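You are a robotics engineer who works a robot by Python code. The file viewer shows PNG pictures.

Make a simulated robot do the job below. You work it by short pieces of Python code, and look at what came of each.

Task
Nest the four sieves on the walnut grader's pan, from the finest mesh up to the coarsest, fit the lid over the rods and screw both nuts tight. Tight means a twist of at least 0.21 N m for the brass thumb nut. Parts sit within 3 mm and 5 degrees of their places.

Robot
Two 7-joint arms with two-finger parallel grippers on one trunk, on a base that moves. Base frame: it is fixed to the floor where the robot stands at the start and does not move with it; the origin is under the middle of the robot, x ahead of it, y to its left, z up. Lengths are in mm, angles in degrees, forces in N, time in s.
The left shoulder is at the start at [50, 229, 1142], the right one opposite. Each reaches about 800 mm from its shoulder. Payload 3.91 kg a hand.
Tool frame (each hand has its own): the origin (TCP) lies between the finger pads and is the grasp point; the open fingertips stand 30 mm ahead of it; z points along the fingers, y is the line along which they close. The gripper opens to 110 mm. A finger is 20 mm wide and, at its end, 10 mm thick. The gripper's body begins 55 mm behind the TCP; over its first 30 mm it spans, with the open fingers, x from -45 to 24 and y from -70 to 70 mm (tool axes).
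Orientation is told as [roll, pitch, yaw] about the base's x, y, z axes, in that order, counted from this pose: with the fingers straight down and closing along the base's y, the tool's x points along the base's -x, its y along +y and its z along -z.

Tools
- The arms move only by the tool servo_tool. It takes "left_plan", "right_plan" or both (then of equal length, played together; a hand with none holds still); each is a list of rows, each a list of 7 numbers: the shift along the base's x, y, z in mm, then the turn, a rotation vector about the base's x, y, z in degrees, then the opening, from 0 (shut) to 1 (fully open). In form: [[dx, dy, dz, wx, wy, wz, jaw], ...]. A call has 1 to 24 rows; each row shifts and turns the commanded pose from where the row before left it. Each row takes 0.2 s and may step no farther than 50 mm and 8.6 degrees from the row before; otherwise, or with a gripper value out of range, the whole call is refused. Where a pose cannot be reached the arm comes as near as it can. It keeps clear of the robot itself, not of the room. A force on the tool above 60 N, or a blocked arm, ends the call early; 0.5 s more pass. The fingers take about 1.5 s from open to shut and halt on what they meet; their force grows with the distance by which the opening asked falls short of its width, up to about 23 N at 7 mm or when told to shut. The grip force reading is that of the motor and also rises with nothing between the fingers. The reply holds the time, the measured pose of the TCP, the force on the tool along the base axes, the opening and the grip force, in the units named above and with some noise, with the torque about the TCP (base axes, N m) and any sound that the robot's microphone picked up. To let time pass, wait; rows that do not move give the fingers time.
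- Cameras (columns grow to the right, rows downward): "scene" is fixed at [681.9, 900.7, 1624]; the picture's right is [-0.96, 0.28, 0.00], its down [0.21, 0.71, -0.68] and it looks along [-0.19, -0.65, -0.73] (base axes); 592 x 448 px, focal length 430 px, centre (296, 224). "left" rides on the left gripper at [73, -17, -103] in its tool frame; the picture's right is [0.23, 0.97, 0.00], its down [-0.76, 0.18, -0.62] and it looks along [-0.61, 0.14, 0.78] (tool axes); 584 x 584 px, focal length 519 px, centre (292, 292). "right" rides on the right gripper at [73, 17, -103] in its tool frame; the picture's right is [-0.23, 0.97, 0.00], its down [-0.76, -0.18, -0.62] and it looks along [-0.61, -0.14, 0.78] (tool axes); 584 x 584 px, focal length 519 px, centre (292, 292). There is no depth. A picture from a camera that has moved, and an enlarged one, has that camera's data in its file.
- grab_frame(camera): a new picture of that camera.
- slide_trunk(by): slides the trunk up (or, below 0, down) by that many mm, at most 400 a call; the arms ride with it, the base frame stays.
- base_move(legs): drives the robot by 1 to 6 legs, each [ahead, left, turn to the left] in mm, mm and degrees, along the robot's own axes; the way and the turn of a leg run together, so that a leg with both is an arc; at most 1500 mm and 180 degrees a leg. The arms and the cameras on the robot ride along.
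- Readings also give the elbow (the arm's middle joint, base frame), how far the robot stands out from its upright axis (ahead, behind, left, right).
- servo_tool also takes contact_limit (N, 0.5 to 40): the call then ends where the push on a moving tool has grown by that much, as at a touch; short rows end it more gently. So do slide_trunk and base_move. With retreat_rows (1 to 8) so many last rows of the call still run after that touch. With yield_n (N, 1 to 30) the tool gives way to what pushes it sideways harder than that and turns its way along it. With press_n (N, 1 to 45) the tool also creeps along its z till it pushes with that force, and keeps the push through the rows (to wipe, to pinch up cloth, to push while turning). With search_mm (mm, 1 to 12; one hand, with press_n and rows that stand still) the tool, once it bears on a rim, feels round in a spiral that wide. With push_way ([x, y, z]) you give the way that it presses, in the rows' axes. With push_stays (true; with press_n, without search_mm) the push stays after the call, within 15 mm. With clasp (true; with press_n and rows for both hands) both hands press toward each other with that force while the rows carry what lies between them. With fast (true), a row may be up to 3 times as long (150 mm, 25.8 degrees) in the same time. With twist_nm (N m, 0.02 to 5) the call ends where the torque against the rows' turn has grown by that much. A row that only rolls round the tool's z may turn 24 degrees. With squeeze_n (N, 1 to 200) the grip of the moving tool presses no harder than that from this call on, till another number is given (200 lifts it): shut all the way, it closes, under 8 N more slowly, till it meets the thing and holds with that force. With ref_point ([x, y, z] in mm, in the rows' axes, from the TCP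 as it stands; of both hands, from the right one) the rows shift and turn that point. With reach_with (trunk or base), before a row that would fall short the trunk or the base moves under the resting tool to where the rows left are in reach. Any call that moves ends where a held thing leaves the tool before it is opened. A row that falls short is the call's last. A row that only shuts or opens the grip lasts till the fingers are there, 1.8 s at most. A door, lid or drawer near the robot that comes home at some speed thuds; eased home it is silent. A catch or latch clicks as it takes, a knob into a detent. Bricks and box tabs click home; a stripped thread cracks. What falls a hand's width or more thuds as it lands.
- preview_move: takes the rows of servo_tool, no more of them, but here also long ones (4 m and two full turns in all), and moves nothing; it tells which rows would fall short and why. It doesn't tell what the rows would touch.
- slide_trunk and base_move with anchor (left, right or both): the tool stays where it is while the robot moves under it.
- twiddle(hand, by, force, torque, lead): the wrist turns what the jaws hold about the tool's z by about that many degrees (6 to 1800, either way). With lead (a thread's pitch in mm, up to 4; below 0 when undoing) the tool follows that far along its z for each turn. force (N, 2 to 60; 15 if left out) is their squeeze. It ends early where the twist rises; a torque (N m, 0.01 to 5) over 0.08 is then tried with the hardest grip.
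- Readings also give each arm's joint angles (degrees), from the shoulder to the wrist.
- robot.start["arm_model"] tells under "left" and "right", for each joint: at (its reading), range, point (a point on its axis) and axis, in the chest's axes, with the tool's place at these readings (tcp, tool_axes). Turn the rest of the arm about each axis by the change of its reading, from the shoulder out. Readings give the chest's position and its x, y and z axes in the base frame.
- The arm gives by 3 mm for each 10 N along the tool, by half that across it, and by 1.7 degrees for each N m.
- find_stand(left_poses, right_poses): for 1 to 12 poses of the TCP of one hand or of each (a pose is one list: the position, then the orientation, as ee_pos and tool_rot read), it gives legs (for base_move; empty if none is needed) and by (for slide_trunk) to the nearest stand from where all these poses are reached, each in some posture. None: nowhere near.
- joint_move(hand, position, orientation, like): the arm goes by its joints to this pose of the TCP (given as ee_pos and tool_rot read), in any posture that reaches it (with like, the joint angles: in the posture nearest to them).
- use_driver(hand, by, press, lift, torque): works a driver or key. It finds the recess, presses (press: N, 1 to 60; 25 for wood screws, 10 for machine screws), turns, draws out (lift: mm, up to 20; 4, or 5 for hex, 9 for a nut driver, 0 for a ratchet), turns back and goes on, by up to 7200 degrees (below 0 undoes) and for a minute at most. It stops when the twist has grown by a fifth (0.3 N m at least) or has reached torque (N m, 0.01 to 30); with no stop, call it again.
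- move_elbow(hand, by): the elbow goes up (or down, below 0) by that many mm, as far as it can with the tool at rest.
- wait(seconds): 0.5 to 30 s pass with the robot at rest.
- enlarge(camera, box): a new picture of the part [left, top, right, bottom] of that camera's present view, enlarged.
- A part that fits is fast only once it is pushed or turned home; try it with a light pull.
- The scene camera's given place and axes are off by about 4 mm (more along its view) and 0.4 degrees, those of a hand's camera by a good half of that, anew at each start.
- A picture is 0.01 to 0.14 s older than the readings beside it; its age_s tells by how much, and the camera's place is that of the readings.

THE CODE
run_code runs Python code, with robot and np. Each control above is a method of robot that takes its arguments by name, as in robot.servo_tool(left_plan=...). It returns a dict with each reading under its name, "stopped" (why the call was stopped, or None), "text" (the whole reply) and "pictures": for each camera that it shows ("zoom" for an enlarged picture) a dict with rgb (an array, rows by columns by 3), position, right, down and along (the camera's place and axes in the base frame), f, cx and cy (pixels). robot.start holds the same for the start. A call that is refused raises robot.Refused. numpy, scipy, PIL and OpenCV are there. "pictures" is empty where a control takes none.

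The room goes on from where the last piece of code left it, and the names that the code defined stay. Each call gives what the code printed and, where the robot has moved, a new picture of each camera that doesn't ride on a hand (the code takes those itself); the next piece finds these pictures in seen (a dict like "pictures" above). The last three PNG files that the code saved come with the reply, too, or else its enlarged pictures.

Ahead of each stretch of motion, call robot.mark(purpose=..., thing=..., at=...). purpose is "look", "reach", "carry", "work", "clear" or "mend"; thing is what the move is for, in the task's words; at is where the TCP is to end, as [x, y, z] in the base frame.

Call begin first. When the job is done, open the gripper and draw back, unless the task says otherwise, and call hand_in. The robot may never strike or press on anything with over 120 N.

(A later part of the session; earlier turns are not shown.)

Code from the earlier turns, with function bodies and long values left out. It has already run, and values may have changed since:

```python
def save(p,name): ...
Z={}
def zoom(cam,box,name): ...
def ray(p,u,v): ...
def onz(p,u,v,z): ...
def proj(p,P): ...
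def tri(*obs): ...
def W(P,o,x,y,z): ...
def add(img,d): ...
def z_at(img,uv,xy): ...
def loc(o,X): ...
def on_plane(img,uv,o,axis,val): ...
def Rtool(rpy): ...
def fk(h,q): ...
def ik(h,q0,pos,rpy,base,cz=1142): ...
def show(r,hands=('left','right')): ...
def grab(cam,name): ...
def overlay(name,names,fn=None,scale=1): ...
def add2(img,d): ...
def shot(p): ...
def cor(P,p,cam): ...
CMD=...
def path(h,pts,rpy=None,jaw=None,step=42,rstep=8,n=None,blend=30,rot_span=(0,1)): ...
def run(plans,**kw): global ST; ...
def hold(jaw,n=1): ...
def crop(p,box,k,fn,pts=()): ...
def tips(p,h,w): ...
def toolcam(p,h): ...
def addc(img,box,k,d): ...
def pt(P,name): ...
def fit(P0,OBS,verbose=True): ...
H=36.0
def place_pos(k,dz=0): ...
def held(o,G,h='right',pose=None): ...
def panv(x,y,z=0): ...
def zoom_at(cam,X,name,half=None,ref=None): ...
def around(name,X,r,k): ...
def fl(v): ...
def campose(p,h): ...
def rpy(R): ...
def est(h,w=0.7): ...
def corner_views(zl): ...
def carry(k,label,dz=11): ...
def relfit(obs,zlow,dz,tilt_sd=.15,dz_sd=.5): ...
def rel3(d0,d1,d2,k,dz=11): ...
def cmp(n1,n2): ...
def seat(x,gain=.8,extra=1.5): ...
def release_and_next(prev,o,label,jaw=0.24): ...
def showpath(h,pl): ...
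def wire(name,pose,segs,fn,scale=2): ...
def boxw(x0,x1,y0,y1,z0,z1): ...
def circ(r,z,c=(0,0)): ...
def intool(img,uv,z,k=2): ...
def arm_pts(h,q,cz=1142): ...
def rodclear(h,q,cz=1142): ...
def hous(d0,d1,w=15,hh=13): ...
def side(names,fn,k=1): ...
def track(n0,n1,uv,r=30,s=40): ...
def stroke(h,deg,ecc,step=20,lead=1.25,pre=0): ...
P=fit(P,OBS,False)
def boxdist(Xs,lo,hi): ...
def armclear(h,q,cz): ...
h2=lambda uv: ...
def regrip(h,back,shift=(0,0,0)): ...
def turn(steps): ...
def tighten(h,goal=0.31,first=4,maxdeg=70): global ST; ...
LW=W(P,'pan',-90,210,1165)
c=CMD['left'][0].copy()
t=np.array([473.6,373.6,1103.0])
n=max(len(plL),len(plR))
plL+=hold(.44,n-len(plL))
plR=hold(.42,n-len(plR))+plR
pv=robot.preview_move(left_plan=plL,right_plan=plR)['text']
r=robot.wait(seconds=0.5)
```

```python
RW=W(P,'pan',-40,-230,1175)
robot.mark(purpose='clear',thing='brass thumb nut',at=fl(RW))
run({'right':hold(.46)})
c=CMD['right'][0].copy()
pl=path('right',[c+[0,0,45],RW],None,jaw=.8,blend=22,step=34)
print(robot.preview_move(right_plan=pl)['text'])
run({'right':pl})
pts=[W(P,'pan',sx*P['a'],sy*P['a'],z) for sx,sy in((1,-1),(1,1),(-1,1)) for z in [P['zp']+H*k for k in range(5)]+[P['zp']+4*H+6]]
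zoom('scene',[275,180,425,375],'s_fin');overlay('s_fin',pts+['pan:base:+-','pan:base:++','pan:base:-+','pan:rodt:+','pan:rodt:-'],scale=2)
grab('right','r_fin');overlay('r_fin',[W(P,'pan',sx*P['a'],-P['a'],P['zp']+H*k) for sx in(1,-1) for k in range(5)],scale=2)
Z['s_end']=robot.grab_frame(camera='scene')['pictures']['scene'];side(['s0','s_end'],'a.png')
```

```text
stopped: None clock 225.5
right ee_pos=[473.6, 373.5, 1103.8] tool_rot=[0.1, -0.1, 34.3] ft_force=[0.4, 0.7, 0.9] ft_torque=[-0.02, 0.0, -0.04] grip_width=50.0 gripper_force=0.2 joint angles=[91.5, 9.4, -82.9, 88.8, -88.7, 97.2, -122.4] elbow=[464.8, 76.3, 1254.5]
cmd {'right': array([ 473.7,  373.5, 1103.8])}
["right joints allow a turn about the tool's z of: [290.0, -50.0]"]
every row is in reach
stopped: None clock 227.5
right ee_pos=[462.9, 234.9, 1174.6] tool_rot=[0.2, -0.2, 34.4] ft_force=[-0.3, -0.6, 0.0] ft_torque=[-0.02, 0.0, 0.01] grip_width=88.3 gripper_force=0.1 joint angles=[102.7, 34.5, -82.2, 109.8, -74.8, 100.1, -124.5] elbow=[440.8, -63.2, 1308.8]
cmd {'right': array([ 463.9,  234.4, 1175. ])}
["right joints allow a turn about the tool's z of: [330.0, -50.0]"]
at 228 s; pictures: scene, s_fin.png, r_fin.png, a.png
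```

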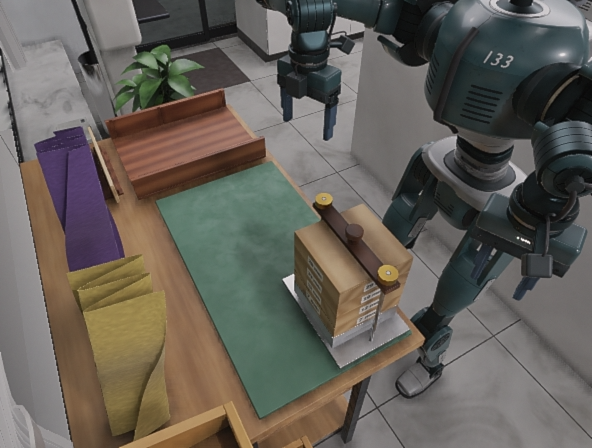

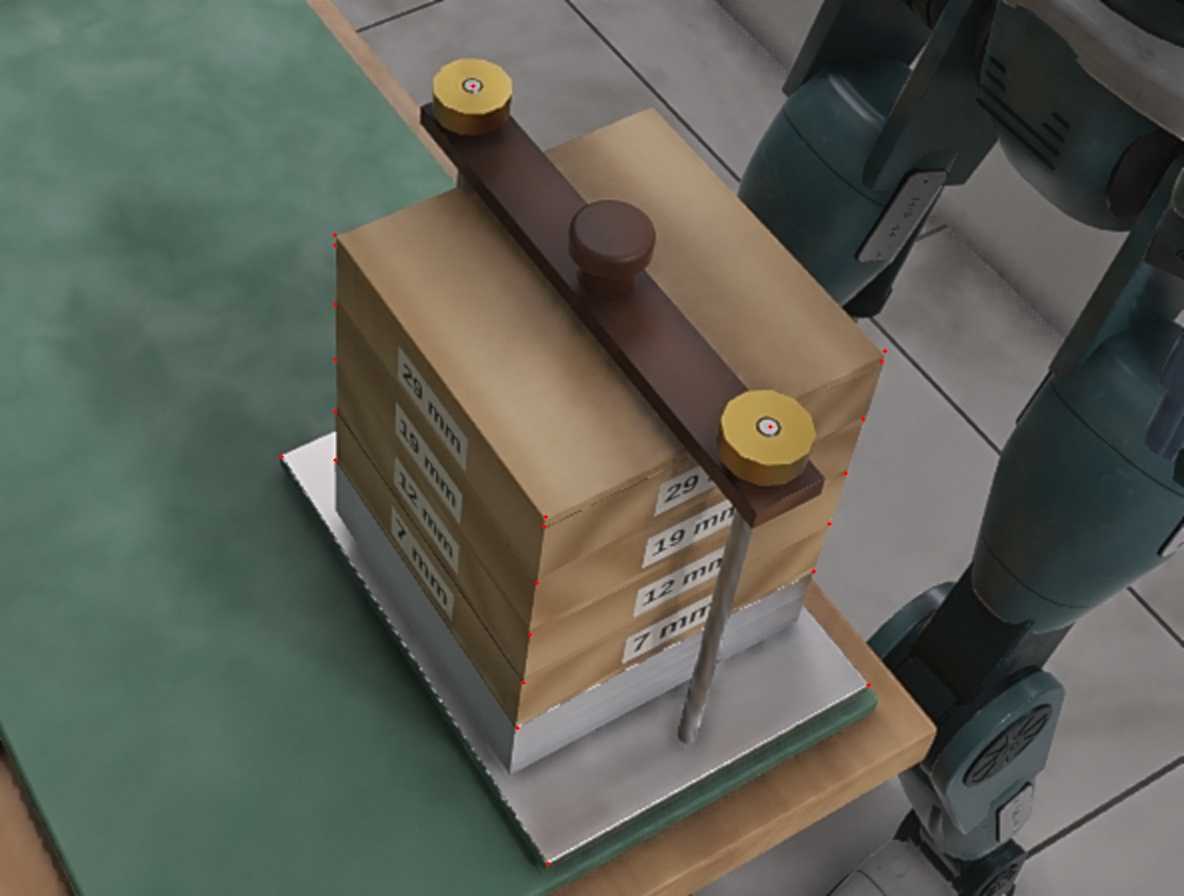

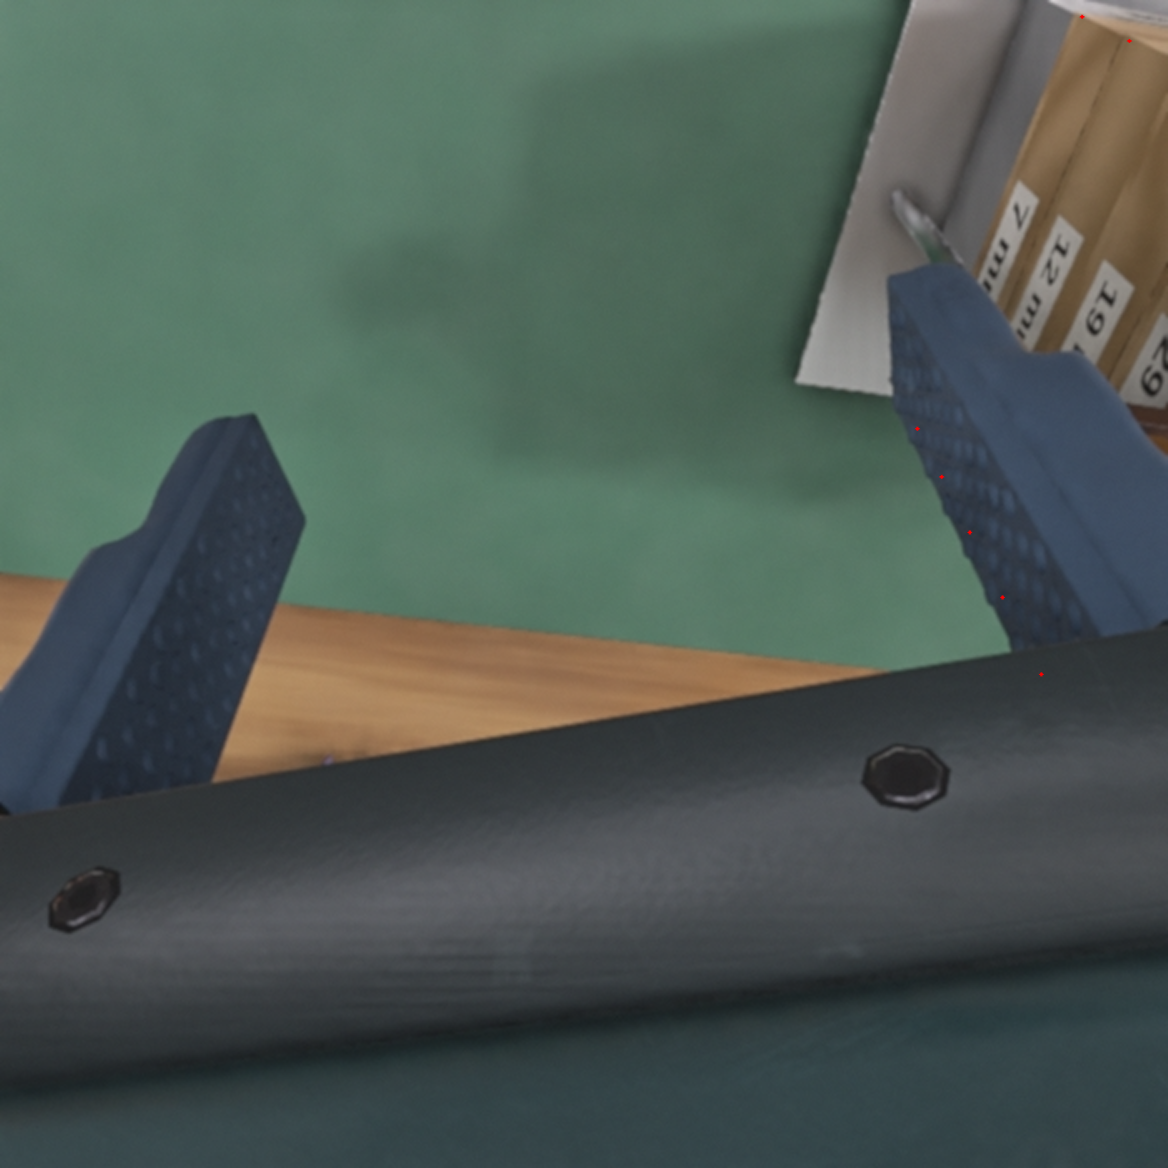

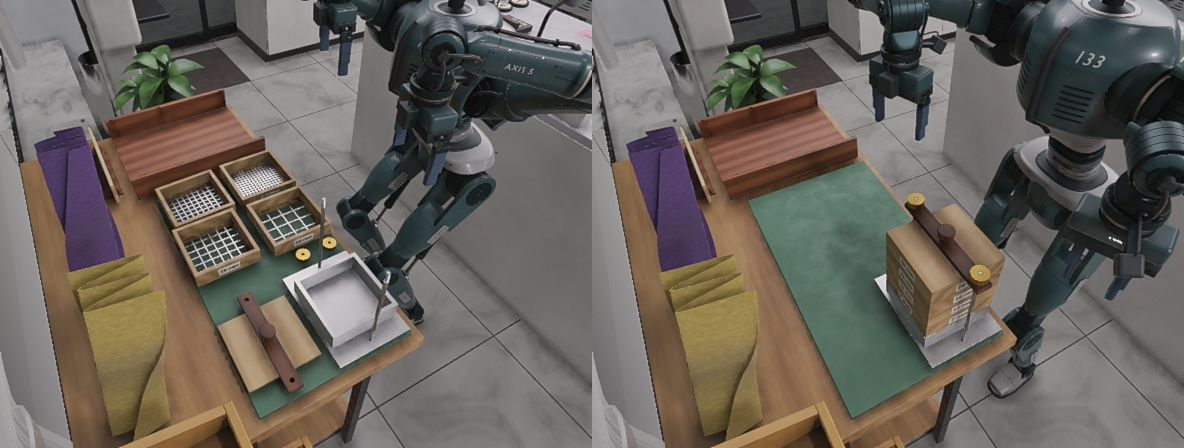

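Request:
hand_in()

```text
Handed in.
```

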